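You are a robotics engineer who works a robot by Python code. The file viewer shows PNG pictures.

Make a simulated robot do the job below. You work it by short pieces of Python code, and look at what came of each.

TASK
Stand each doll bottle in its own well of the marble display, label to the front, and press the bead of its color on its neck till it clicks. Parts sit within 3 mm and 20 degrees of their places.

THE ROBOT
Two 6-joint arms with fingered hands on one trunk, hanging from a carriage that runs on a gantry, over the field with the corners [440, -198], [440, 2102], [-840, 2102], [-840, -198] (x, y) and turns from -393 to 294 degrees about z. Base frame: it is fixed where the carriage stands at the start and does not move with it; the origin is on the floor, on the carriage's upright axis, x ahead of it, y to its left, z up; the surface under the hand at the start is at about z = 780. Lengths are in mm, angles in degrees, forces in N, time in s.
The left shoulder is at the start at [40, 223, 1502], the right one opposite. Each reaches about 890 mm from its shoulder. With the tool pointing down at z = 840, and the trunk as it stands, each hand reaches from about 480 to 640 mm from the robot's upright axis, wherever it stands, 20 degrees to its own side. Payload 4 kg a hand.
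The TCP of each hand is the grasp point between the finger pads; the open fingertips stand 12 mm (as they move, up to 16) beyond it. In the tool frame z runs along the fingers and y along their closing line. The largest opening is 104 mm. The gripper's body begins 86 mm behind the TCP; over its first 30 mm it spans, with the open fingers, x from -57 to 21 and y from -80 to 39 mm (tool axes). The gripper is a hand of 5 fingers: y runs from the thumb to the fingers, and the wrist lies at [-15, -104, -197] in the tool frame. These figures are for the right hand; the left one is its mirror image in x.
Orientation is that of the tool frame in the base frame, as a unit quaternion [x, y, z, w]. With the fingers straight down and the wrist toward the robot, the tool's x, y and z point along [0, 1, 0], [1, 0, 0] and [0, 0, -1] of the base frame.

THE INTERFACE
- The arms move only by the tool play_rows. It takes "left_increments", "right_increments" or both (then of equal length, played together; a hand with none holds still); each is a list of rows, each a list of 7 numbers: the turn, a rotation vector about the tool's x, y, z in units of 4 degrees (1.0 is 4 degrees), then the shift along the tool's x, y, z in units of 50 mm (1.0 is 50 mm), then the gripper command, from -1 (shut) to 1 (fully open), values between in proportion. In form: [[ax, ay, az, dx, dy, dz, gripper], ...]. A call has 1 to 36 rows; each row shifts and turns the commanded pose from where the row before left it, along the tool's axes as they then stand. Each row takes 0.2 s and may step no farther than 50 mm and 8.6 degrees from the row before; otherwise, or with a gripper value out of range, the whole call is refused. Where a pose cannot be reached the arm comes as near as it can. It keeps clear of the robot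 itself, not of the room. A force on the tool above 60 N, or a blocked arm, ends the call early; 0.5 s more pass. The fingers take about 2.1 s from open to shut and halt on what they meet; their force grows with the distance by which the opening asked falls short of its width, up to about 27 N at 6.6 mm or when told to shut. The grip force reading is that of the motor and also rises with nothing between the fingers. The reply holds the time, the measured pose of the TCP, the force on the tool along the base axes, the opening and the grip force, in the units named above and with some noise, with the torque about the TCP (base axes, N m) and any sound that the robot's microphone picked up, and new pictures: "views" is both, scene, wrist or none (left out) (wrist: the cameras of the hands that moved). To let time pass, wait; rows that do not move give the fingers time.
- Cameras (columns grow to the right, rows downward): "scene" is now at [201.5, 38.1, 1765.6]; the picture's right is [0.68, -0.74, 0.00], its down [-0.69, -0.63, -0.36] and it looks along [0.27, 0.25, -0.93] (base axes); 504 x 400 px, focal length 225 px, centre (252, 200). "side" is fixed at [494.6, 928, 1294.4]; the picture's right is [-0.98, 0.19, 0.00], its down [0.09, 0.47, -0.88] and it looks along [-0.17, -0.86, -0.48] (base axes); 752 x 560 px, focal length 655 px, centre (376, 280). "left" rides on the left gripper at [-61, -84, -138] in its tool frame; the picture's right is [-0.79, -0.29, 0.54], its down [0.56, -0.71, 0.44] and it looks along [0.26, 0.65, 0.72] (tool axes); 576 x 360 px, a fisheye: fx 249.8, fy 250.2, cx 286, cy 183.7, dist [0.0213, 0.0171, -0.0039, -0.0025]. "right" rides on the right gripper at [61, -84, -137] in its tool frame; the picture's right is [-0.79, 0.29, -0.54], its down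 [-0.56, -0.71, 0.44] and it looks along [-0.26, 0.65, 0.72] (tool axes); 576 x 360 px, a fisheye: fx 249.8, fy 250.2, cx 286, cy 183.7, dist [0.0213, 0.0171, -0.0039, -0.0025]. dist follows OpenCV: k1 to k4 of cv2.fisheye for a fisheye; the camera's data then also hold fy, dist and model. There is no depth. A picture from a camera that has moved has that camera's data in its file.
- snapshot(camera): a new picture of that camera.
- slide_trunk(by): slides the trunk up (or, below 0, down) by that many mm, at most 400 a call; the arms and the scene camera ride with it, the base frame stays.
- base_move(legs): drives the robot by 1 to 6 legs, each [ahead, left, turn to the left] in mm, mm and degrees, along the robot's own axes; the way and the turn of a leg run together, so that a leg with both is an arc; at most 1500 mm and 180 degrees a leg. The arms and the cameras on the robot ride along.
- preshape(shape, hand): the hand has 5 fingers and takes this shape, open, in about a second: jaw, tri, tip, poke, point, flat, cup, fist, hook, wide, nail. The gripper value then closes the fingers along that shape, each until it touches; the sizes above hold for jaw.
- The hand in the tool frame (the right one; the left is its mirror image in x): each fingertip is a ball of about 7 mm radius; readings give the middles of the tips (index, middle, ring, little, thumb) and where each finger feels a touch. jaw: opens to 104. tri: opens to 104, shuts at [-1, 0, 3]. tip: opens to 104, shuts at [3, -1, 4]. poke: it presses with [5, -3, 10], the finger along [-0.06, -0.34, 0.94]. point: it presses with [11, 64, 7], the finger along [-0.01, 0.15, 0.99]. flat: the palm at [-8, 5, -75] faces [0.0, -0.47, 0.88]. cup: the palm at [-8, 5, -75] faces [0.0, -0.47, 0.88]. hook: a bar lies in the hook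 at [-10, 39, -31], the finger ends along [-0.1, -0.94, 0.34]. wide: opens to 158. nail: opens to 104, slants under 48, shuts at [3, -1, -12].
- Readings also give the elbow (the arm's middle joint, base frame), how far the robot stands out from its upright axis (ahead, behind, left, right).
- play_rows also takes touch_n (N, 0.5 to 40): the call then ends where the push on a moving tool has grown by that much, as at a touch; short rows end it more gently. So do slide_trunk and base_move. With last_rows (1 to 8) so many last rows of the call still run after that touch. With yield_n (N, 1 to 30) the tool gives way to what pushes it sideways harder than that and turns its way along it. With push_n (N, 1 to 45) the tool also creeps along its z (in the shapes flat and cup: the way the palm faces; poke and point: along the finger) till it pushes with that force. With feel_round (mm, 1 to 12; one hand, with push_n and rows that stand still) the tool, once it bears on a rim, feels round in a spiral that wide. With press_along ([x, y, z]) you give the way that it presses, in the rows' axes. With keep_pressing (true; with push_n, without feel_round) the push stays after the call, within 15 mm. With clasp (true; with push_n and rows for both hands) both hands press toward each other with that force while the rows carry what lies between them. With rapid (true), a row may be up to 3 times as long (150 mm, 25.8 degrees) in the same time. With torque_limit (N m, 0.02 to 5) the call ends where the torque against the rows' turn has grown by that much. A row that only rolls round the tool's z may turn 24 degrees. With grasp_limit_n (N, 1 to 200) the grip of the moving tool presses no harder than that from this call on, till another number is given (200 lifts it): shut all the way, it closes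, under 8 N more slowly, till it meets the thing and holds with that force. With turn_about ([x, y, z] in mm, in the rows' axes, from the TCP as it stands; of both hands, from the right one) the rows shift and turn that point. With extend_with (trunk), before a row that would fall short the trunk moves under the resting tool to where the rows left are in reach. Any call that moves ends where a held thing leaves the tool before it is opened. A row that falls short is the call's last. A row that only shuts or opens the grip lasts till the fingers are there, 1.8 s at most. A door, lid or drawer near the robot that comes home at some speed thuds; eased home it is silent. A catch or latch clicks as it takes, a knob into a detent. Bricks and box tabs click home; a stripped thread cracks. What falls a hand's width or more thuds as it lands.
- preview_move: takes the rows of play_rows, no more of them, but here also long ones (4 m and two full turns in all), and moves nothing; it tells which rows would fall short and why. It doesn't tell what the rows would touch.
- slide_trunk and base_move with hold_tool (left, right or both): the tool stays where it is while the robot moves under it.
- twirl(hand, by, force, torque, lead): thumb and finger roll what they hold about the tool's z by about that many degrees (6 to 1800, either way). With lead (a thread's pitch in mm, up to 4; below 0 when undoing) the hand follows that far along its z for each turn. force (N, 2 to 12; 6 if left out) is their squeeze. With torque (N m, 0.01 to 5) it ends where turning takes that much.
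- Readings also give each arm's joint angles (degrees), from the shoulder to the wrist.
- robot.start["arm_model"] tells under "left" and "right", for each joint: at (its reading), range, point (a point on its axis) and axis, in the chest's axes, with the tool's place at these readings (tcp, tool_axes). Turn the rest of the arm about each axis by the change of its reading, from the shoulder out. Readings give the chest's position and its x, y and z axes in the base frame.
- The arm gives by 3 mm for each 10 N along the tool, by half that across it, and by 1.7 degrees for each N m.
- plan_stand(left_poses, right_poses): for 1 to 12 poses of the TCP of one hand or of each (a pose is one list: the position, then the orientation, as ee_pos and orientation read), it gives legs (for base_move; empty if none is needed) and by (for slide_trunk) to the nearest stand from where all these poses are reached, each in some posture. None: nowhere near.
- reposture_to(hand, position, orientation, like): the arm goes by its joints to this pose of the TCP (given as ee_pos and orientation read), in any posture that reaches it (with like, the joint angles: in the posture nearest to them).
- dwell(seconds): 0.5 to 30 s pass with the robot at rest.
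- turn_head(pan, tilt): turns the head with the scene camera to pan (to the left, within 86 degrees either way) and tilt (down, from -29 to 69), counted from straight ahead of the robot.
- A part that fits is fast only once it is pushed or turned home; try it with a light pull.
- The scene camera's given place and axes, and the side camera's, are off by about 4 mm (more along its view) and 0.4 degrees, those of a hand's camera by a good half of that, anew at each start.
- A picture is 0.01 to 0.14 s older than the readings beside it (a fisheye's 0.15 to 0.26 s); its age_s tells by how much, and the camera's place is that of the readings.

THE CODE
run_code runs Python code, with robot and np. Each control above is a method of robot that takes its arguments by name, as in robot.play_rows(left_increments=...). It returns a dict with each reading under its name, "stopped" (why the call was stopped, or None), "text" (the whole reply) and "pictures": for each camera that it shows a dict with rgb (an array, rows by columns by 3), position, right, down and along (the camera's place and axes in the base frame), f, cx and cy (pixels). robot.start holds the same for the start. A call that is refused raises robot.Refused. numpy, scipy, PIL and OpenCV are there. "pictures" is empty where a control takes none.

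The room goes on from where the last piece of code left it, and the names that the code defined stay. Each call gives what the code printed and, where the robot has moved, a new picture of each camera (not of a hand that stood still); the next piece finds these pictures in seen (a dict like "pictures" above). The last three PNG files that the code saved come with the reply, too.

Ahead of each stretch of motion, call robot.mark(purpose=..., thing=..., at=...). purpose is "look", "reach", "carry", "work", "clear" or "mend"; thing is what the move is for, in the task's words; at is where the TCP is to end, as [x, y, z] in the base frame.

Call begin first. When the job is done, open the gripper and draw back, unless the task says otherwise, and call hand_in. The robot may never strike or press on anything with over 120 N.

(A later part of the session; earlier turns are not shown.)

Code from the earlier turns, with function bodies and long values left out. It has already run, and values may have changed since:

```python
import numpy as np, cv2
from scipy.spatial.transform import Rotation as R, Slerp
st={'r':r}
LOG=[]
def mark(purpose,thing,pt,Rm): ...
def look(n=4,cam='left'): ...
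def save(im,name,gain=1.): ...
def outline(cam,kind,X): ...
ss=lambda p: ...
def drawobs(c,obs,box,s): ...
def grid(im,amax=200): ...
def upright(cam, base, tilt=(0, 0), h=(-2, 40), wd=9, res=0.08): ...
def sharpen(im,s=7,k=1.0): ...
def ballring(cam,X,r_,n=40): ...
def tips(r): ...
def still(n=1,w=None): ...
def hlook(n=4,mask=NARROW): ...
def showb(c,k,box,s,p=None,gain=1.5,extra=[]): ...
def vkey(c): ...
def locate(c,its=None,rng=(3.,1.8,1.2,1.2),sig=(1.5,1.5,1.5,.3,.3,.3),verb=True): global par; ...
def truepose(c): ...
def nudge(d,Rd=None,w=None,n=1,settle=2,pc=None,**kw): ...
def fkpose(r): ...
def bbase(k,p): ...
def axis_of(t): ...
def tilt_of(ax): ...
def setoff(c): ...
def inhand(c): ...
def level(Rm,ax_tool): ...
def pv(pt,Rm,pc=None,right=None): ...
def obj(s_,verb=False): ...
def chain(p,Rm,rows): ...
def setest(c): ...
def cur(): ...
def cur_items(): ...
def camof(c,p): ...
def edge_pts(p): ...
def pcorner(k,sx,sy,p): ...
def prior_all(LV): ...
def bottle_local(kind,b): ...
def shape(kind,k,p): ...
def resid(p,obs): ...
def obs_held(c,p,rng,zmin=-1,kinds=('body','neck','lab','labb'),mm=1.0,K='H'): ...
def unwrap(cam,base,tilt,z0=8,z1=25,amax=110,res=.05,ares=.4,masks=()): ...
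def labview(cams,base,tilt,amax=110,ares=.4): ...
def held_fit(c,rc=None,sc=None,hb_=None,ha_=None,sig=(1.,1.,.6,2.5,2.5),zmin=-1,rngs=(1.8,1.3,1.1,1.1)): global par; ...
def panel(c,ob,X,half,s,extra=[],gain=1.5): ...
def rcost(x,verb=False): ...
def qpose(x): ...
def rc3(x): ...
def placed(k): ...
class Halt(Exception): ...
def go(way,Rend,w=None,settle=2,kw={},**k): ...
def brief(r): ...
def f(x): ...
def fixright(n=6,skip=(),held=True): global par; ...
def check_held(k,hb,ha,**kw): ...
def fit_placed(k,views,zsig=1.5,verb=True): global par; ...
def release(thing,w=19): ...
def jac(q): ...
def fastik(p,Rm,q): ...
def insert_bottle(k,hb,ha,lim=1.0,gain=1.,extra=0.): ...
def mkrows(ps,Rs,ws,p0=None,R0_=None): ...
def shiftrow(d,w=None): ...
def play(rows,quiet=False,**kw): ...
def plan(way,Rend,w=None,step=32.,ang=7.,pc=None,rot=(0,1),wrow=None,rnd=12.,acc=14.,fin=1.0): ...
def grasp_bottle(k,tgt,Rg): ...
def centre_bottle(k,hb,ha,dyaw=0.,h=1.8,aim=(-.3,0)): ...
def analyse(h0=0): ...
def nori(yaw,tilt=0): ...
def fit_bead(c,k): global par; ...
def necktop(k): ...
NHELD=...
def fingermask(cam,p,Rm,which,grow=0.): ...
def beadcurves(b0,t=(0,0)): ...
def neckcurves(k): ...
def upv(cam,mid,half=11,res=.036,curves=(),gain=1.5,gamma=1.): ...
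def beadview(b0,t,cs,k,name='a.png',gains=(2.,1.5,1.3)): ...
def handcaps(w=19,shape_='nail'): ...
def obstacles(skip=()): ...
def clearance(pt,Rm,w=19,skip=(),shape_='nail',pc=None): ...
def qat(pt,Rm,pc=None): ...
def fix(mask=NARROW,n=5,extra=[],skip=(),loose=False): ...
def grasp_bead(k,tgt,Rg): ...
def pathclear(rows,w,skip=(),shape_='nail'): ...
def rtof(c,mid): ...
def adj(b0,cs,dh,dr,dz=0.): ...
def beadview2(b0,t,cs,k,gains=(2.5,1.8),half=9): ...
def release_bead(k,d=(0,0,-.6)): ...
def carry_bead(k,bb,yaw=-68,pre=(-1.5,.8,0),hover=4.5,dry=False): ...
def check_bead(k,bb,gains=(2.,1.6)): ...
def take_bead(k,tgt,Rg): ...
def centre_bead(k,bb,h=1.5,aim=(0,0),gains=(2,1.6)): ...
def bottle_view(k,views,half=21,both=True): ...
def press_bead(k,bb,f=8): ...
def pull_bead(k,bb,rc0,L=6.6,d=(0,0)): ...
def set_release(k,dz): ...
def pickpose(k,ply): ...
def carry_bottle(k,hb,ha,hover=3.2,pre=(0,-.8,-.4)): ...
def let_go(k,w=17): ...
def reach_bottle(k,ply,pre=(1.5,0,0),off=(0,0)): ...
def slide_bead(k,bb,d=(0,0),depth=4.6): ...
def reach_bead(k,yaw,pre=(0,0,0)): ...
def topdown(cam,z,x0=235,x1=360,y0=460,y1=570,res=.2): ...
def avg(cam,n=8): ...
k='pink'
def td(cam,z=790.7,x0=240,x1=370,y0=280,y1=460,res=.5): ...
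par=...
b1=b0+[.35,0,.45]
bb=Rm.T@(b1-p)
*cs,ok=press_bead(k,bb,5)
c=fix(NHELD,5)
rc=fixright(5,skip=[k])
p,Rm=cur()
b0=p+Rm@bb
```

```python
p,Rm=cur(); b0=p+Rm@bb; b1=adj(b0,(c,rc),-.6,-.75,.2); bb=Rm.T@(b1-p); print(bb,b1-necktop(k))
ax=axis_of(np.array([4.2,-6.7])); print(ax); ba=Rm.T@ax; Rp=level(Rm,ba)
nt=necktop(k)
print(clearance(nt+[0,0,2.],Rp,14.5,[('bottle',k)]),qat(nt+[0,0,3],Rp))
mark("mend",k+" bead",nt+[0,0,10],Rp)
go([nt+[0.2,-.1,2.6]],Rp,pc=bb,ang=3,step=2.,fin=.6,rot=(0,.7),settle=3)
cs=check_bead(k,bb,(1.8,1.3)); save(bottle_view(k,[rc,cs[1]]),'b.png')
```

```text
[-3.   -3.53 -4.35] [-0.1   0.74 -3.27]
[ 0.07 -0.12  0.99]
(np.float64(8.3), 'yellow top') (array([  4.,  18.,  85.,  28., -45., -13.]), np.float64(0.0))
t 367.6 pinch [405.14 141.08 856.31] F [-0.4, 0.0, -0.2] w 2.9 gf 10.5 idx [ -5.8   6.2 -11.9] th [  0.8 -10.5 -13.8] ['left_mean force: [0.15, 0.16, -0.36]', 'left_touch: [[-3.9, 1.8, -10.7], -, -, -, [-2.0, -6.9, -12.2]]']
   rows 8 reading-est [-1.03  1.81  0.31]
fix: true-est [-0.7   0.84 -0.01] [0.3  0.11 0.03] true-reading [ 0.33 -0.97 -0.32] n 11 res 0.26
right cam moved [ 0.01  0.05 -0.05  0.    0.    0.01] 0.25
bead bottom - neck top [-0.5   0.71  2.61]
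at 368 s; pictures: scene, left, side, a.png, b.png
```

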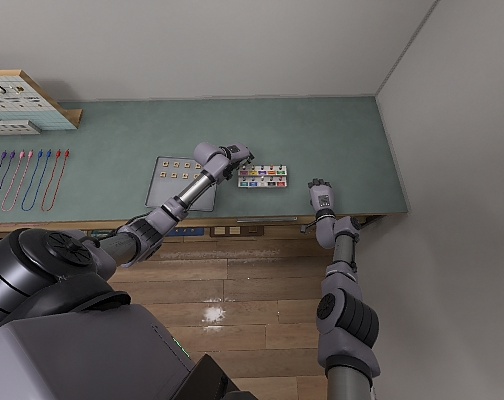

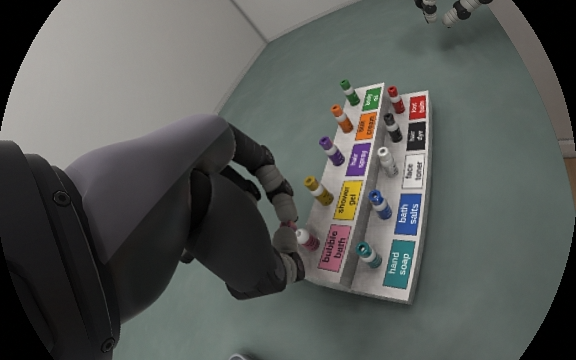

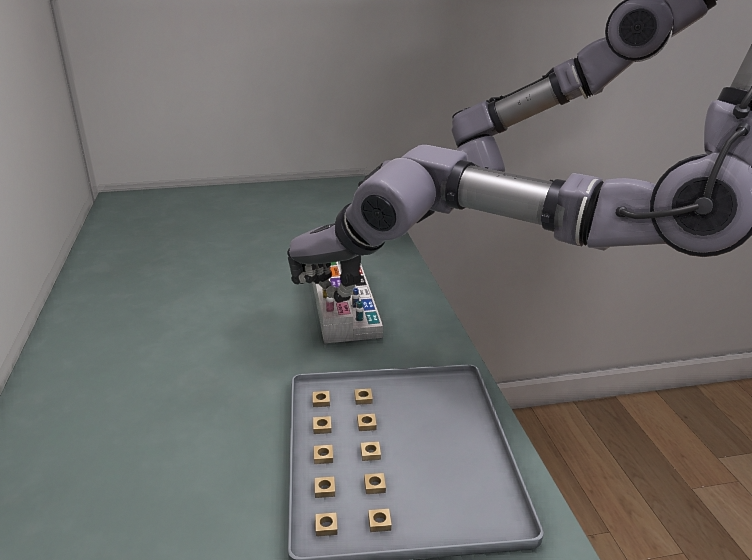

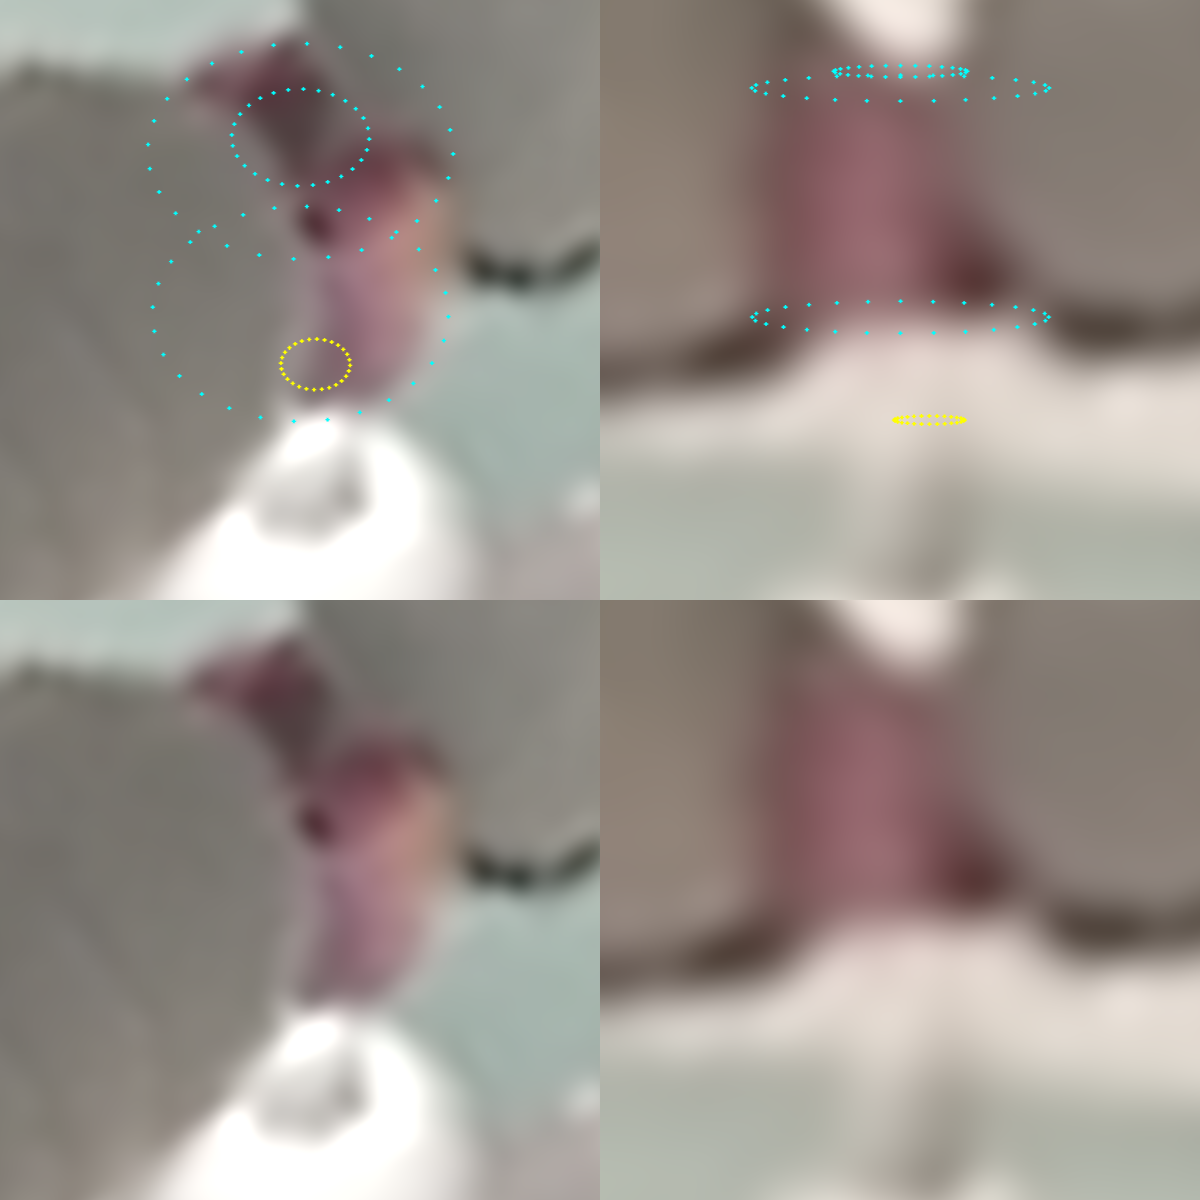

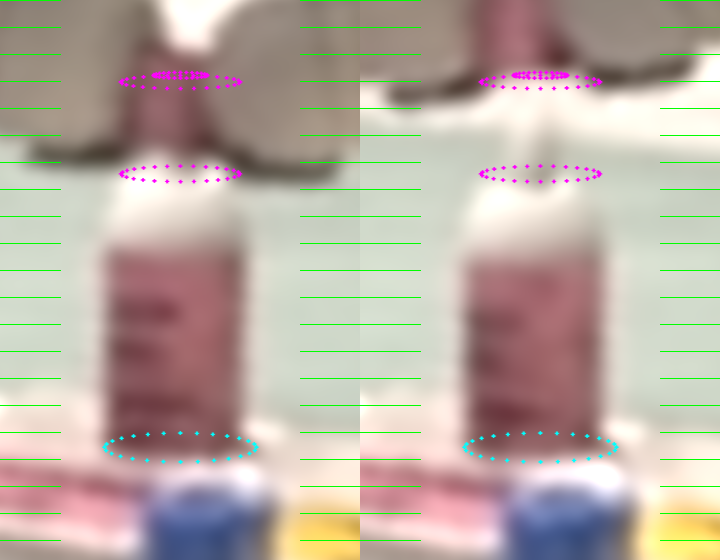

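```python
cs=slide_bead(k,bb,(.1,-.2),depth=5.6)
```

```text
t 370.1 pinch [405.24 138.58 848.11] F [0.0, 0.6, 2.1] w 4.6 gf 10.6 idx [ -6.5   7.8 -13. ] th [ -0.8 -11.4 -14.4] ['left_touch: [[-5.3, 1.9, -11.2], -, -, -, [-3.3, -6.4, -11.9]]']
None
fix: true-est [-0.22 -0.59  0.74] [-0.01 -0.04 -0.01] true-reading [0.11 0.74 0.42] n 10 res 0.22
right cam moved [ 0.05 -0.02  0.12  0.   -0.   -0.  ] 0.21
bead bottom - neck top [-0.62 -0.07 -4.86]
at 370 s; pictures: scene, left, side, a.png
```

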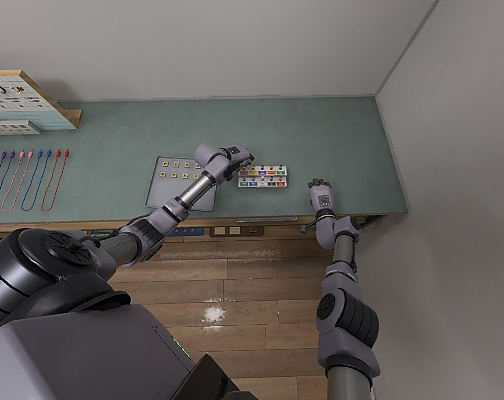

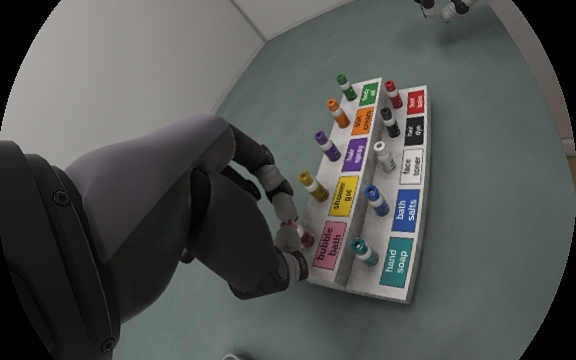

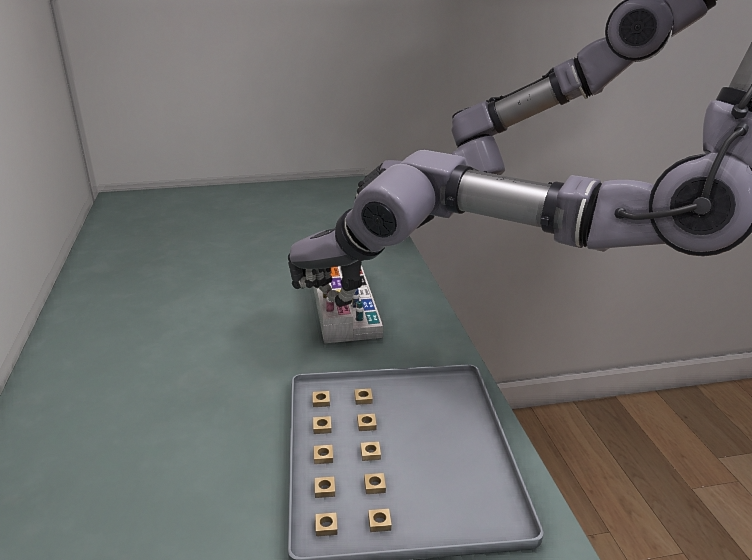

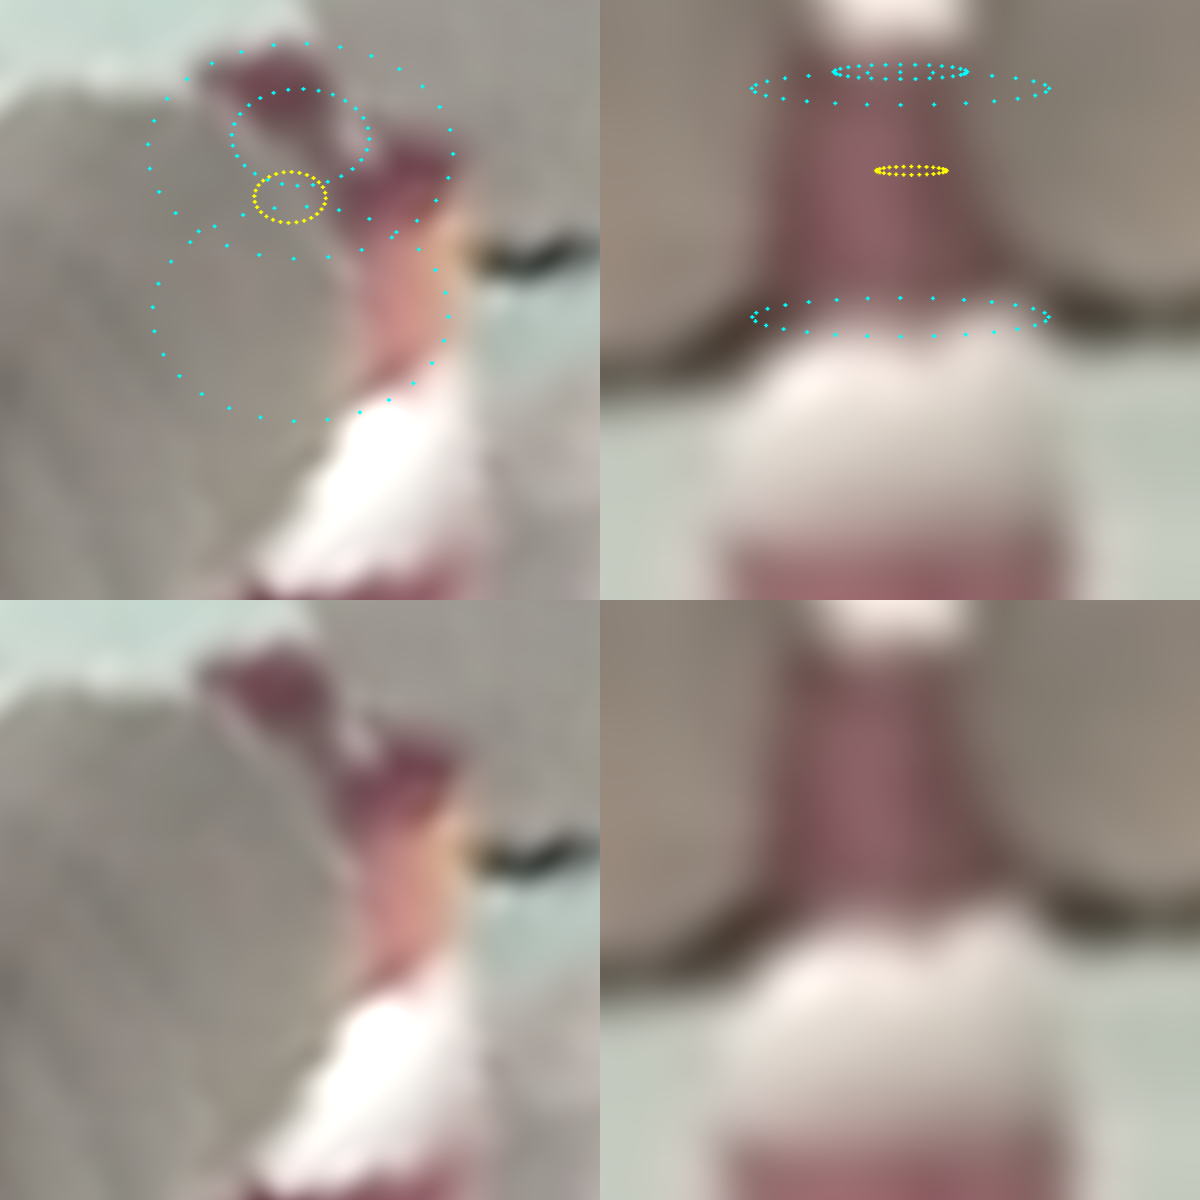

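```python
pa=cur()[1].T@np.array([-.15,.12,-1.]); pa/=np.linalg.norm(pa)
r=play(still(5,0),push_n=8,press_along=pa.tolist())
c=fix(NHELD,5); rc=fixright(5); p,Rm=cur(); b0=p+Rm@bb; print('bead bottom - neck top',b0-necktop(k))
beadview2(b0,(0,0),(c,rc),k,gains=(1.8,1.2)); cs=[c,rc]
```

```text
t 371.6 pinch [405.24 139.58 845.61] F [-1.5, 0.9, 8.5] w 6.3 gf 10.3 idx [ -7.3   7.1 -12.4] th [ -0.4 -10.  -15.3] ['left_mean force: [-0.64, 0.79, 6.02]', 'left_touch: [[-4.5, 3.0, -12.6], -, -, -, [-3.2, -4.5, -10.4]]', 'heard: snap']
fix: true-est [-0.15 -0.48  0.86] [-0.07  0.02  0.  ] true-reading [ 0.05 -0.28  0.86] n 10 res 0.23
right cam moved [ 0.16  0.12  0.13 -0.    0.    0.  ] 0.18
bead bottom - neck top [-0.67 -0.09 -6.91]
at 372 s; pictures: scene, side, a.png
```

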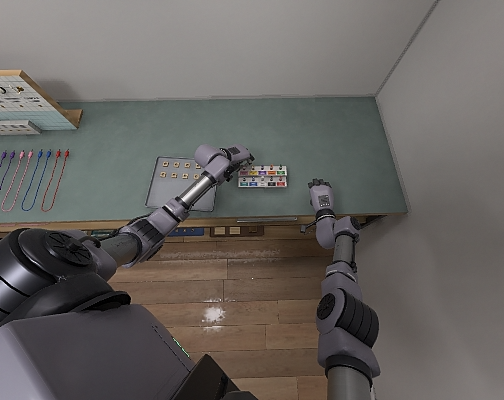

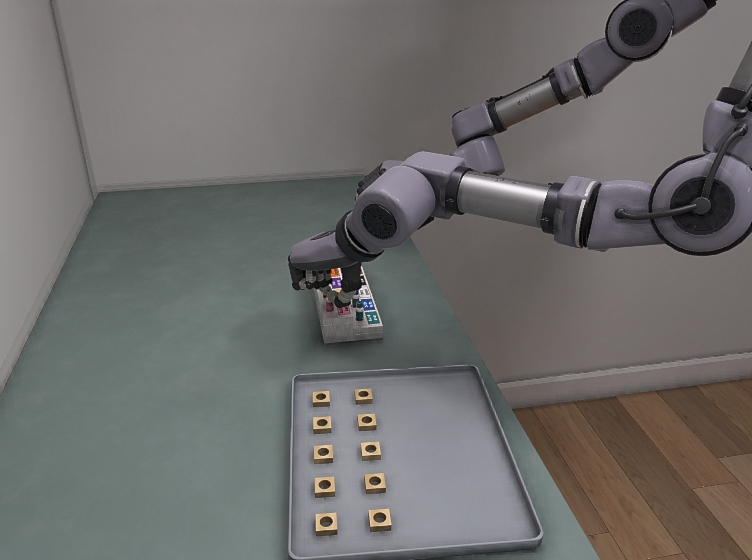

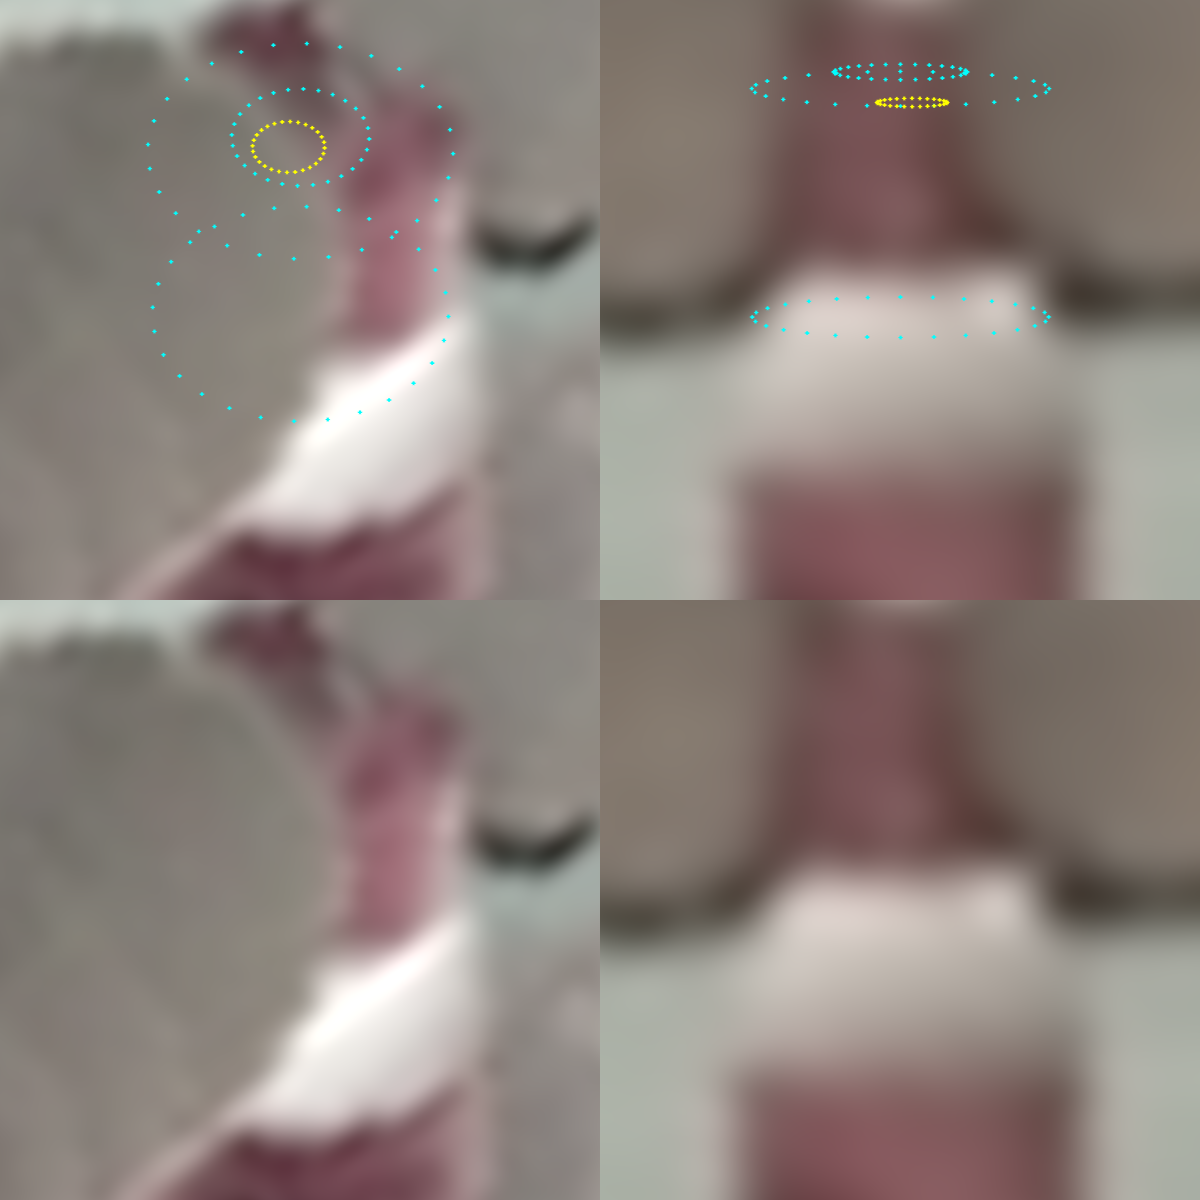

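```python
mark("work",k+" bead",necktop(k)+[0,0,4.],cur()[1])
cs2=pull_bead(k,bb,cs[1],L=6.6,d=(.6,-.5))
rc=look(16,'right'); c=cs2[0]
b_,t_=bbase(k,par)
save(np.vstack(labview([camof(rc,par)],b_+[0,0,1.2],t_)+labview([camof(c,par)],b_+[0,0,1.2],t_)),'c.png')
```

```text
t 372.9 pinch [405.27 139.57 849.52] F [0.1, -0.7, -0.3] w 4.3 gf 10.3 idx [ -6.4   5.6 -12.7] th [ -0.2 -11.  -13.1] ['left_mean force: [0.0, -0.26, 0.52]', 'left_touch: [[-4.9, 2.5, -10.3], -, -, -, [-1.8, -5.7, -12.9]]', 'heard: pop']
fix: true-est [-0.43  1.12 -3.6 ] [ 0.09  0.09 -0.01] true-reading [ 0.22  0.34 -0.04] n 11 res 0.26
right cam moved [-0.15 -0.1  -0.16  0.01  0.    0.  ] 0.26
bead bottom - neck top [-0.5   0.53 -3.9 ]
at 373 s; pictures: scene, left, side, b.png, c.png
```

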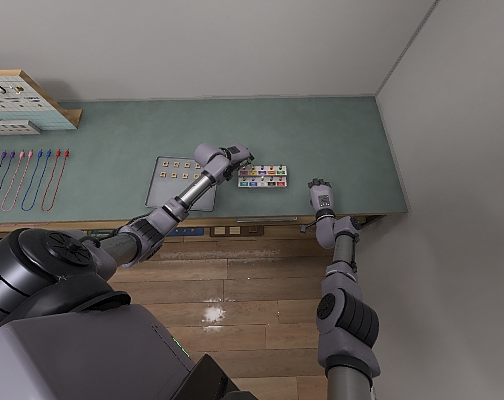

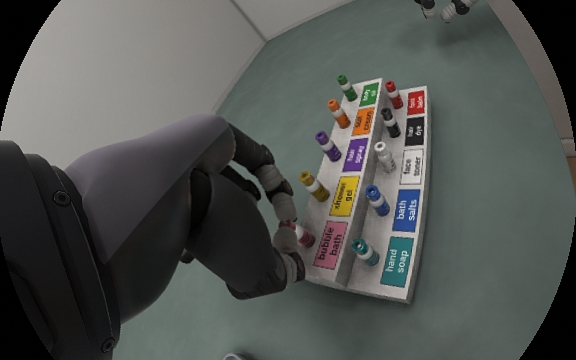

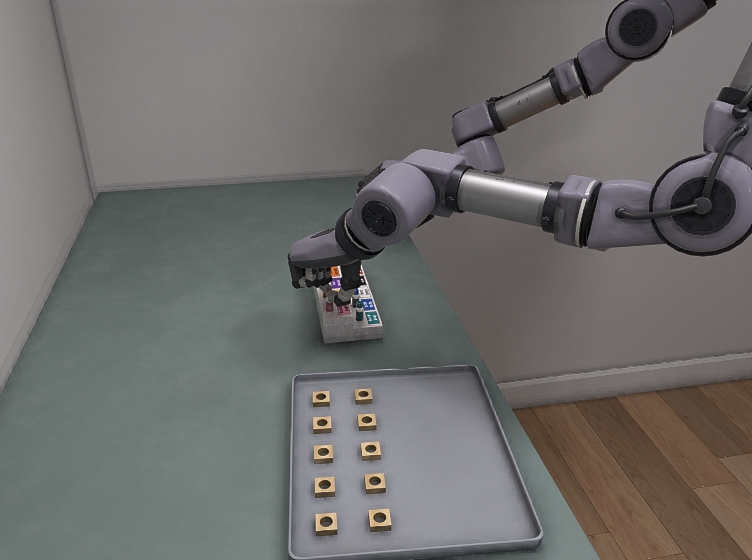

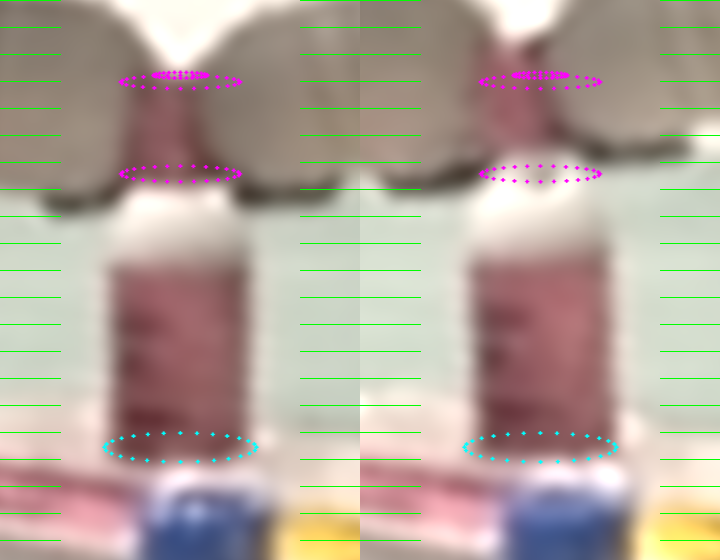

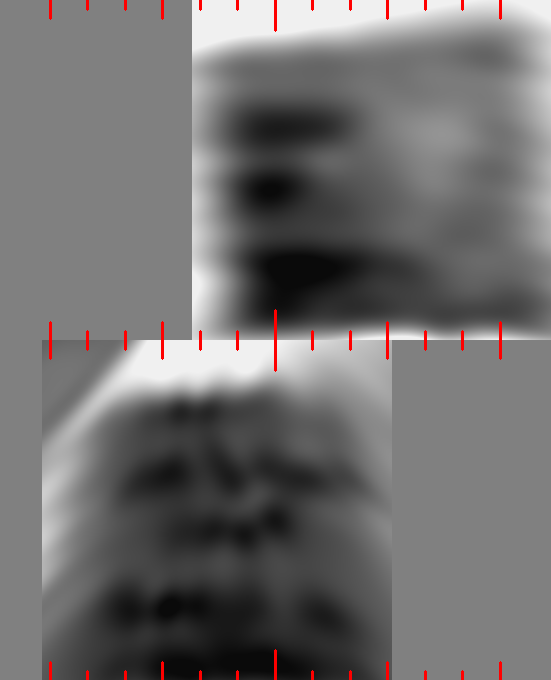

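```python
p,Rm=cur(); b0=p+Rm@bb
c=look(16,'left'); c['pose']=cs2[0]['pose']; par[vkey(c)]=par[vkey(cs2[0])].copy()
sc=look(16,'side')
cu=beadcurves(b0+[0,0,.8])+[shape('neck',k,par)[-28:]]
rows_=[np.hstack([upv(camof(x,par),b0+[0,0,1.5],half=13,res=.045,curves=cv_,gain=g_,gamma=.8) for x,g_ in zip((c,rc,sc),(1.8,1.25,1.6))]) for cv_ in (cu,())]
save(np.vstack(rows_),'a.png')
print(st['r']['text'][:1500])
```

```text
clock: 372.9
left_ee_pos: [409.8, 139.1, 837.8]
left_orientation: [0.942, 0.329, 0.016, 0.065]
left_contact_force: [0.1, -0.7, -0.3]
left_mean force: [0.0, -0.26, 0.52]
left_torque: [0.01, 0.01, 0.0]
left_grip_width: 4.3
left_grasp_force: 10.3
left_shape: nail
left_fingertips: [[-6.4, 5.6, -12.7], [10.0, -3.6, -58.3], [26.7, -3.8, -65.7], [42.6, -6.1, -70.8], [-0.2, -11.0, -13.1]]
left_touch: [[-4.9, 2.5, -10.3], -, -, -, [-1.8, -5.7, -12.9]]
left_joint angles: [4.2, 18.2, 0.0, 85.3, 27.6, -45.8, -12.6]
left_elbow: [67.6, 405.9, 1060.1]
right_ee_pos: [298.4, -127.5, 839.8]
right_orientation: [0.624, 0.703, 0.189, 0.286]
right_contact_force: [0.1, -0.1, -0.6]
right_mean force: [-0.15, -0.52, -0.07]
right_torque: [-0.02, -0.01, -0.02]
right_grip_width: 8.8
right_grasp_force: 0.0
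right_shape: jaw
right_fingertips: [[5.1, 10.7, 4.6], [-10.8, 10.8, 3.6], [-28.0, 11.1, -0.5], [-46.4, 12.6, -12.2], [0.2, -11.8, 3.2]]
right_joint angles: [42.1, -14.3, 0.0, 16.7, 102.3, -31.3, -135.5]
right_elbow: [-119.4, -61.3, 1158.2]
left joints allow a turn about the tool's z of: [100.0, -170.0]
trunk travel left (down, up): [-637.0, 163.0]
robot x, y, heading: [-230.7, 234.8, -44.1]
stands out: [675.0, 94.0, 451.0, 291.0]
chest position: [-230.9, 236.0, 1383.7]
chest axes: [[0.7192, -0.6948, 0.0], [0.6948, 0.7192, 0.0], [0.0, 0.0, 1.0]]
head pan, tilt: [42.6, 68.8]
heard: pop
at 373 s; pictures: a.png
```

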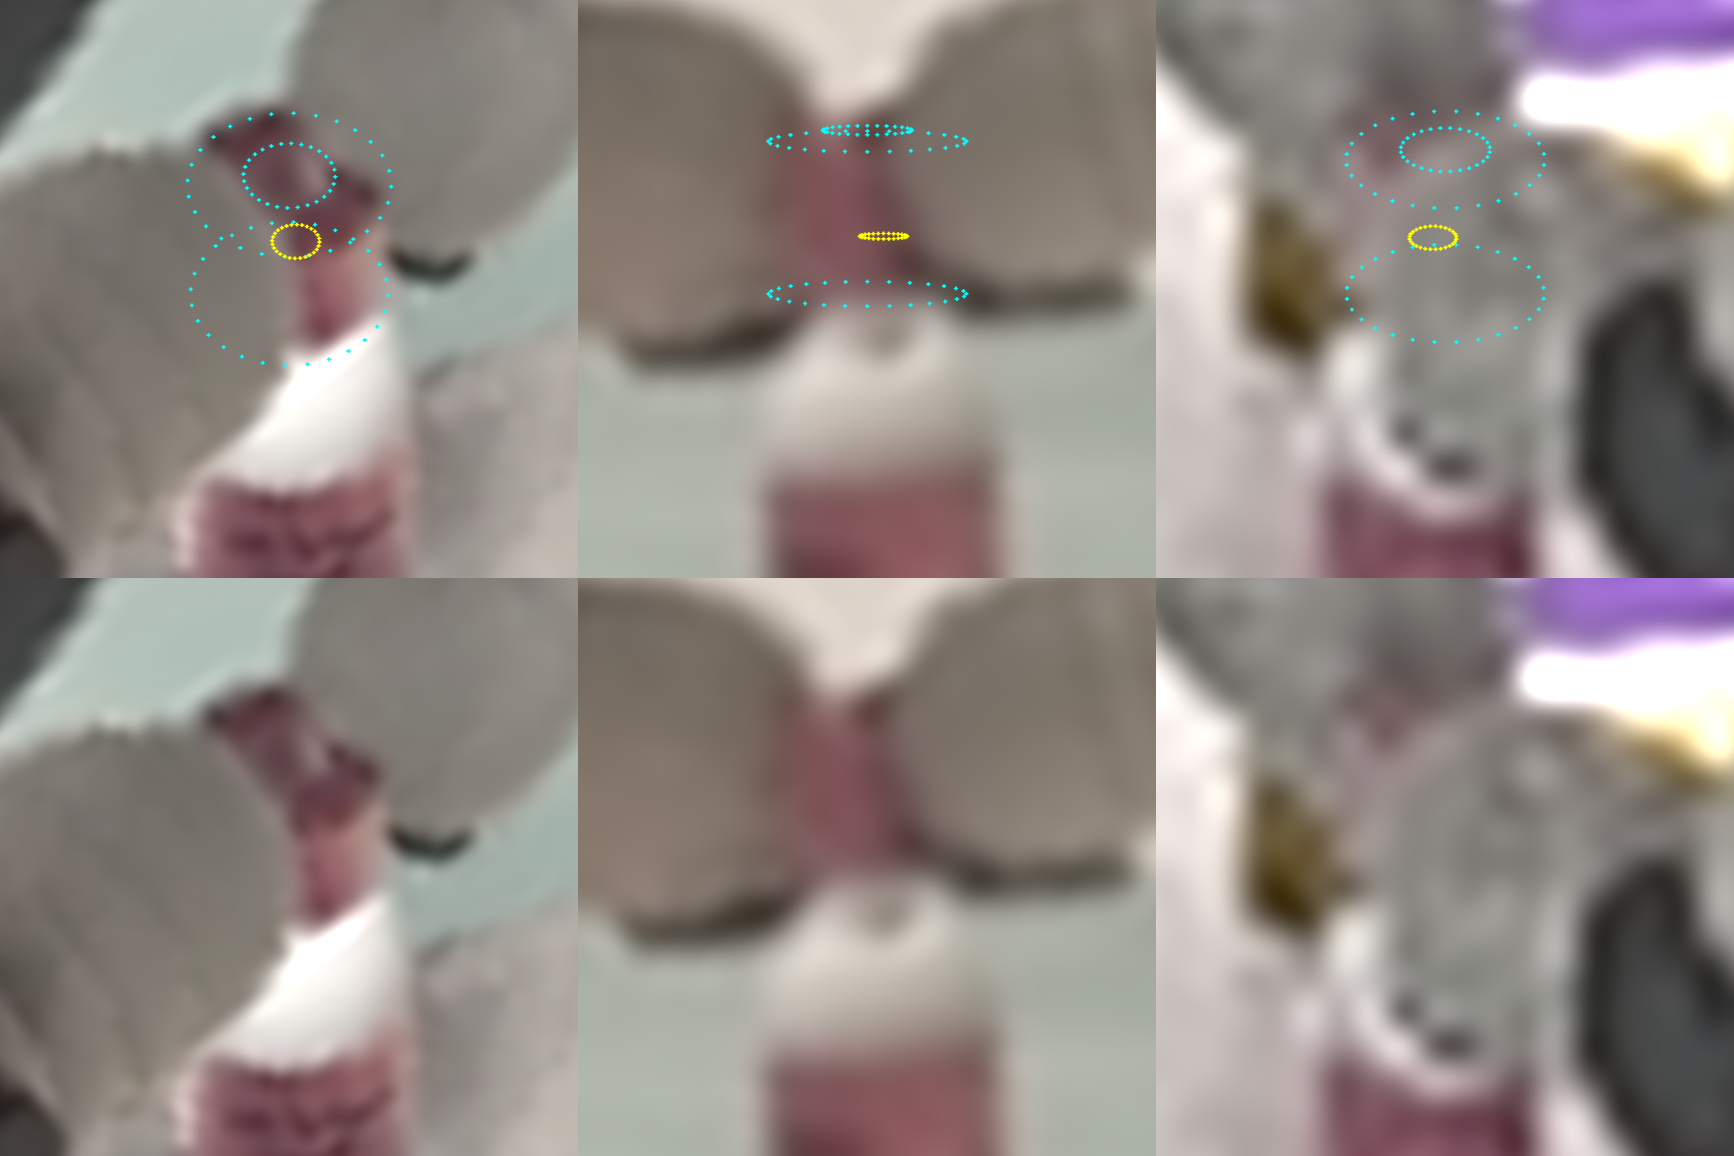

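```python
print([(r_['clock'],[l for l in r_['text'].split('\n') if 'heard' in l]) for _,_,r_ in LOG if 'heard' in r_['text']])
p,Rm=cur(); b0=p+Rm@bb; b1=adj(b0,(cs2[0],rc),-.1,-.1,.9); bb=Rm.T@(b1-p); print(bb,b1-necktop(k))
R0_=nori(-66); Rp=Rm@R.from_rotvec(R.from_matrix(Rm.T@R0_).as_rotvec()*.88).as_matrix()
mark("mend",k+" bead",nt+[0,0,10],Rp)
go([nt+[0.3,-.4,2.4]],Rp,pc=bb,ang=3,step=2.,fin=.6,rot=(0,.7),settle=3,kw=dict(grasp_limit_n=6))
cs=check_bead(k,bb,(1.8,1.3)); save(bottle_view(k,[rc,cs[1]]),'b.png')
```

```text
[(103.9, ['heard: snap']), (128.3, ['heard: snap']), (150.5, ['heard: snap']), (169.0, ['heard: snap']), (186.5, ['heard: snap']), (281.6, ['heard: snap']), (300.5, ['heard: snap']), (321.6, ['heard: snap']), (344.4, ['heard: snap']), (371.6, ['heard: snap']), (372.9, ['heard: pop'])]
[-2.95 -3.51 -5.26] [-0.52  0.65 -3.  ]
t 374.6 pinch [406.47 137.33 855.06] F [0.1, 0.4, -0.5] w 4.2 gf 6.0 idx [ -6.4   5.6 -12.7] th [ -0.2 -11.  -13.1] ['left_mean force: [-0.17, 0.12, -0.08]', 'left_touch: [[-4.6, 1.4, -10.9], -, -, -, [-2.6, -5.5, -12.8]]']
   rows 8 reading-est [-0.22 -0.9   0.36]
fix: true-est [-0.03 -0.31 -0.25] [-0.2  -0.2  -0.06] true-reading [ 0.19  0.59 -0.61] n 11 res 0.22
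right cam moved [-0.06  0.04 -0.03  0.    0.    0.  ] 0.22
bead bottom - neck top [ 0.25 -0.69  2.13]
at 375 s; pictures: scene, left, side, a.png, b.png
```

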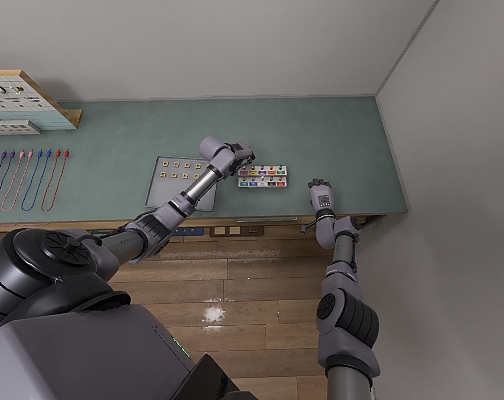

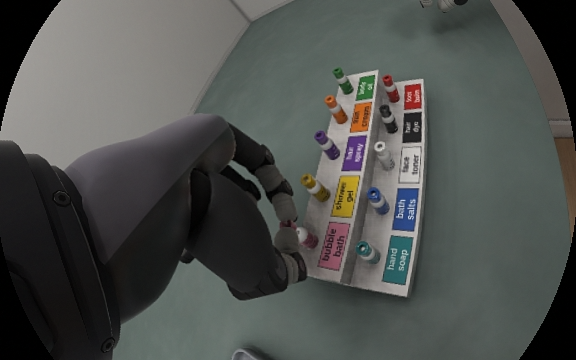

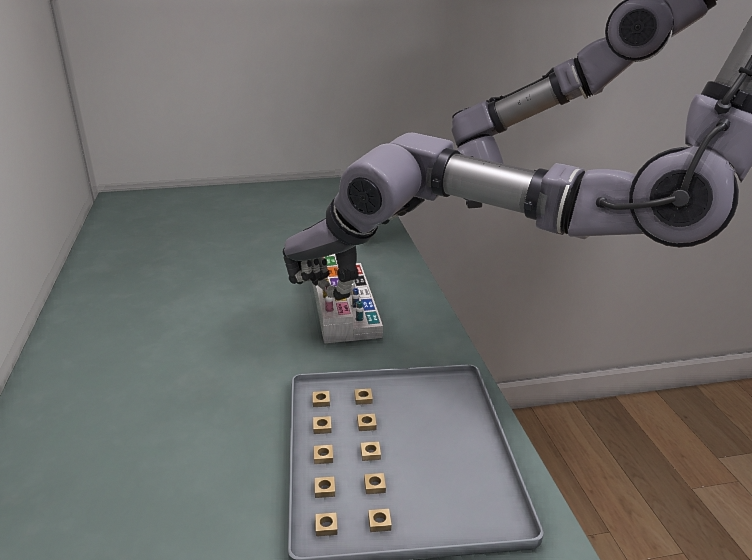

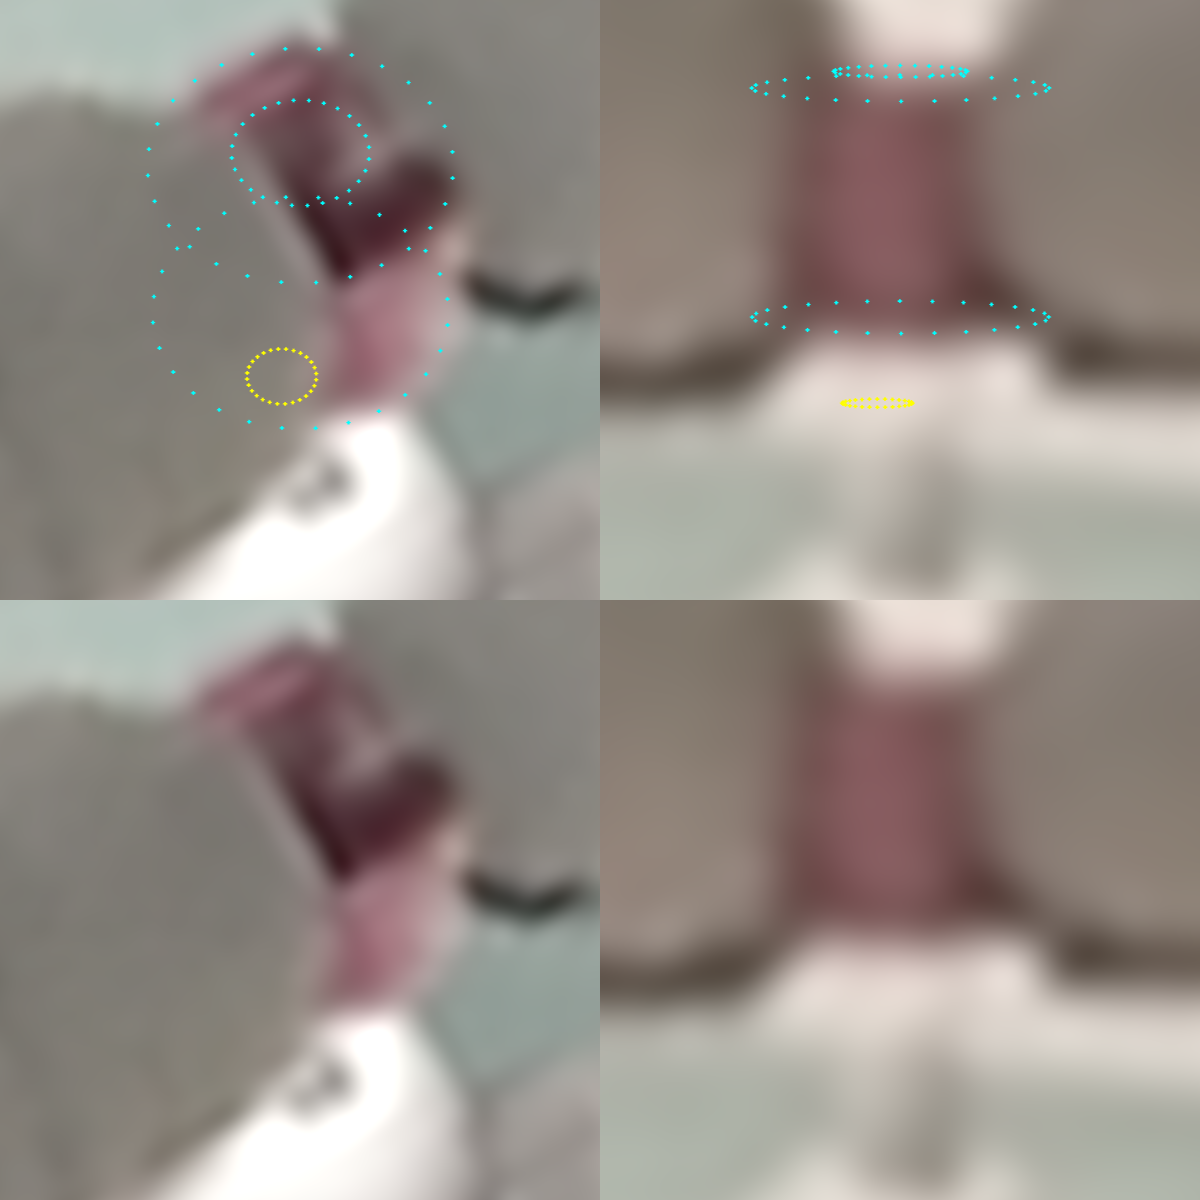

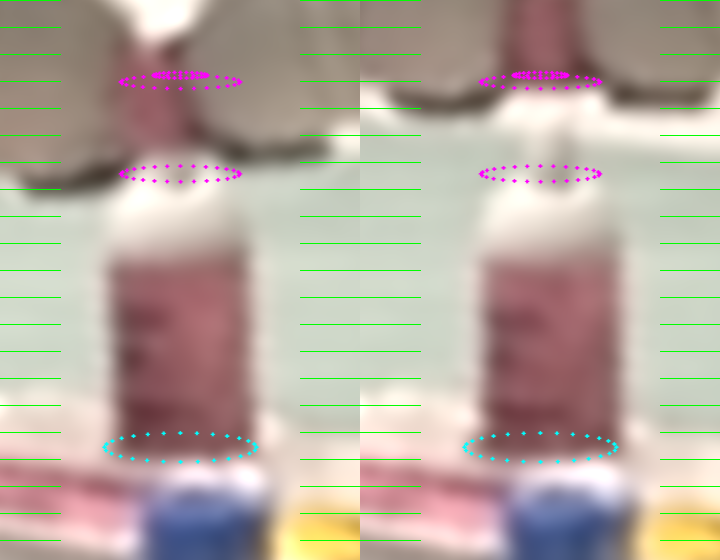

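```python
p,Rm=cur(); b0=p+Rm@bb; b1=adj(b0,cs,.45,0,-.2); bb=Rm.T@(b1-p); print(bb,b1-necktop(k))
mark("work",k+" bead",necktop(k)+[0,0,2.],Rm)
rows=[shiftrow((.25,.1,-.5))]+[shiftrow((0,0,-1.1))]*5+[shiftrow((-.08,.05,-.6))]*6+still(1)
r=play(rows,touch_n=4); print(r['stopped'])
c=fix(NHELD,5); rc=fixright(5); p,Rm=cur(); b0=p+Rm@bb; print('bead bottom - neck top',b0-necktop(k))
beadview2(b0,(0,0),(c,rc),k,gains=(1.8,1.2)); cs=[c,rc]
```

```text
[-3.49 -3.52 -5.06] [-0.17 -1.02  1.93]
t 377.7 pinch [405.87 138.23 848.36] F [0.0, 0.2, 1.3] w 4.4 gf 5.7 idx [ -5.6   7.1 -12.4] th [ -0.8 -11.4 -12.8] ['left_touch: [[-6.1, 1.8, -10.5], -, -, -, [-3.2, -5.6, -12.0]]', 'heard: snap', "stopped in row 13 (left hand): the force on the tool changed by as much as was asked; the commanded pose now lies on the row's line, as far along as the tool go"]
stopped in row 13 (left hand): the force on the tool changed by as much as was asked; the commanded pose now lies on the row's line, as far along as the tool got
fix: true-est [ 0.49 -0.1  -1.  ] [0.1  0.06 0.01] true-reading [ 0.69  0.1  -1.  ] n 10 res 0.26
right cam moved [-0.01  0.03 -0.11  0.01  0.    0.  ] 0.26
bead bottom - neck top [-0.26 -0.62 -5.15]
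at 378 s; pictures: scene, left, side, a.png
```

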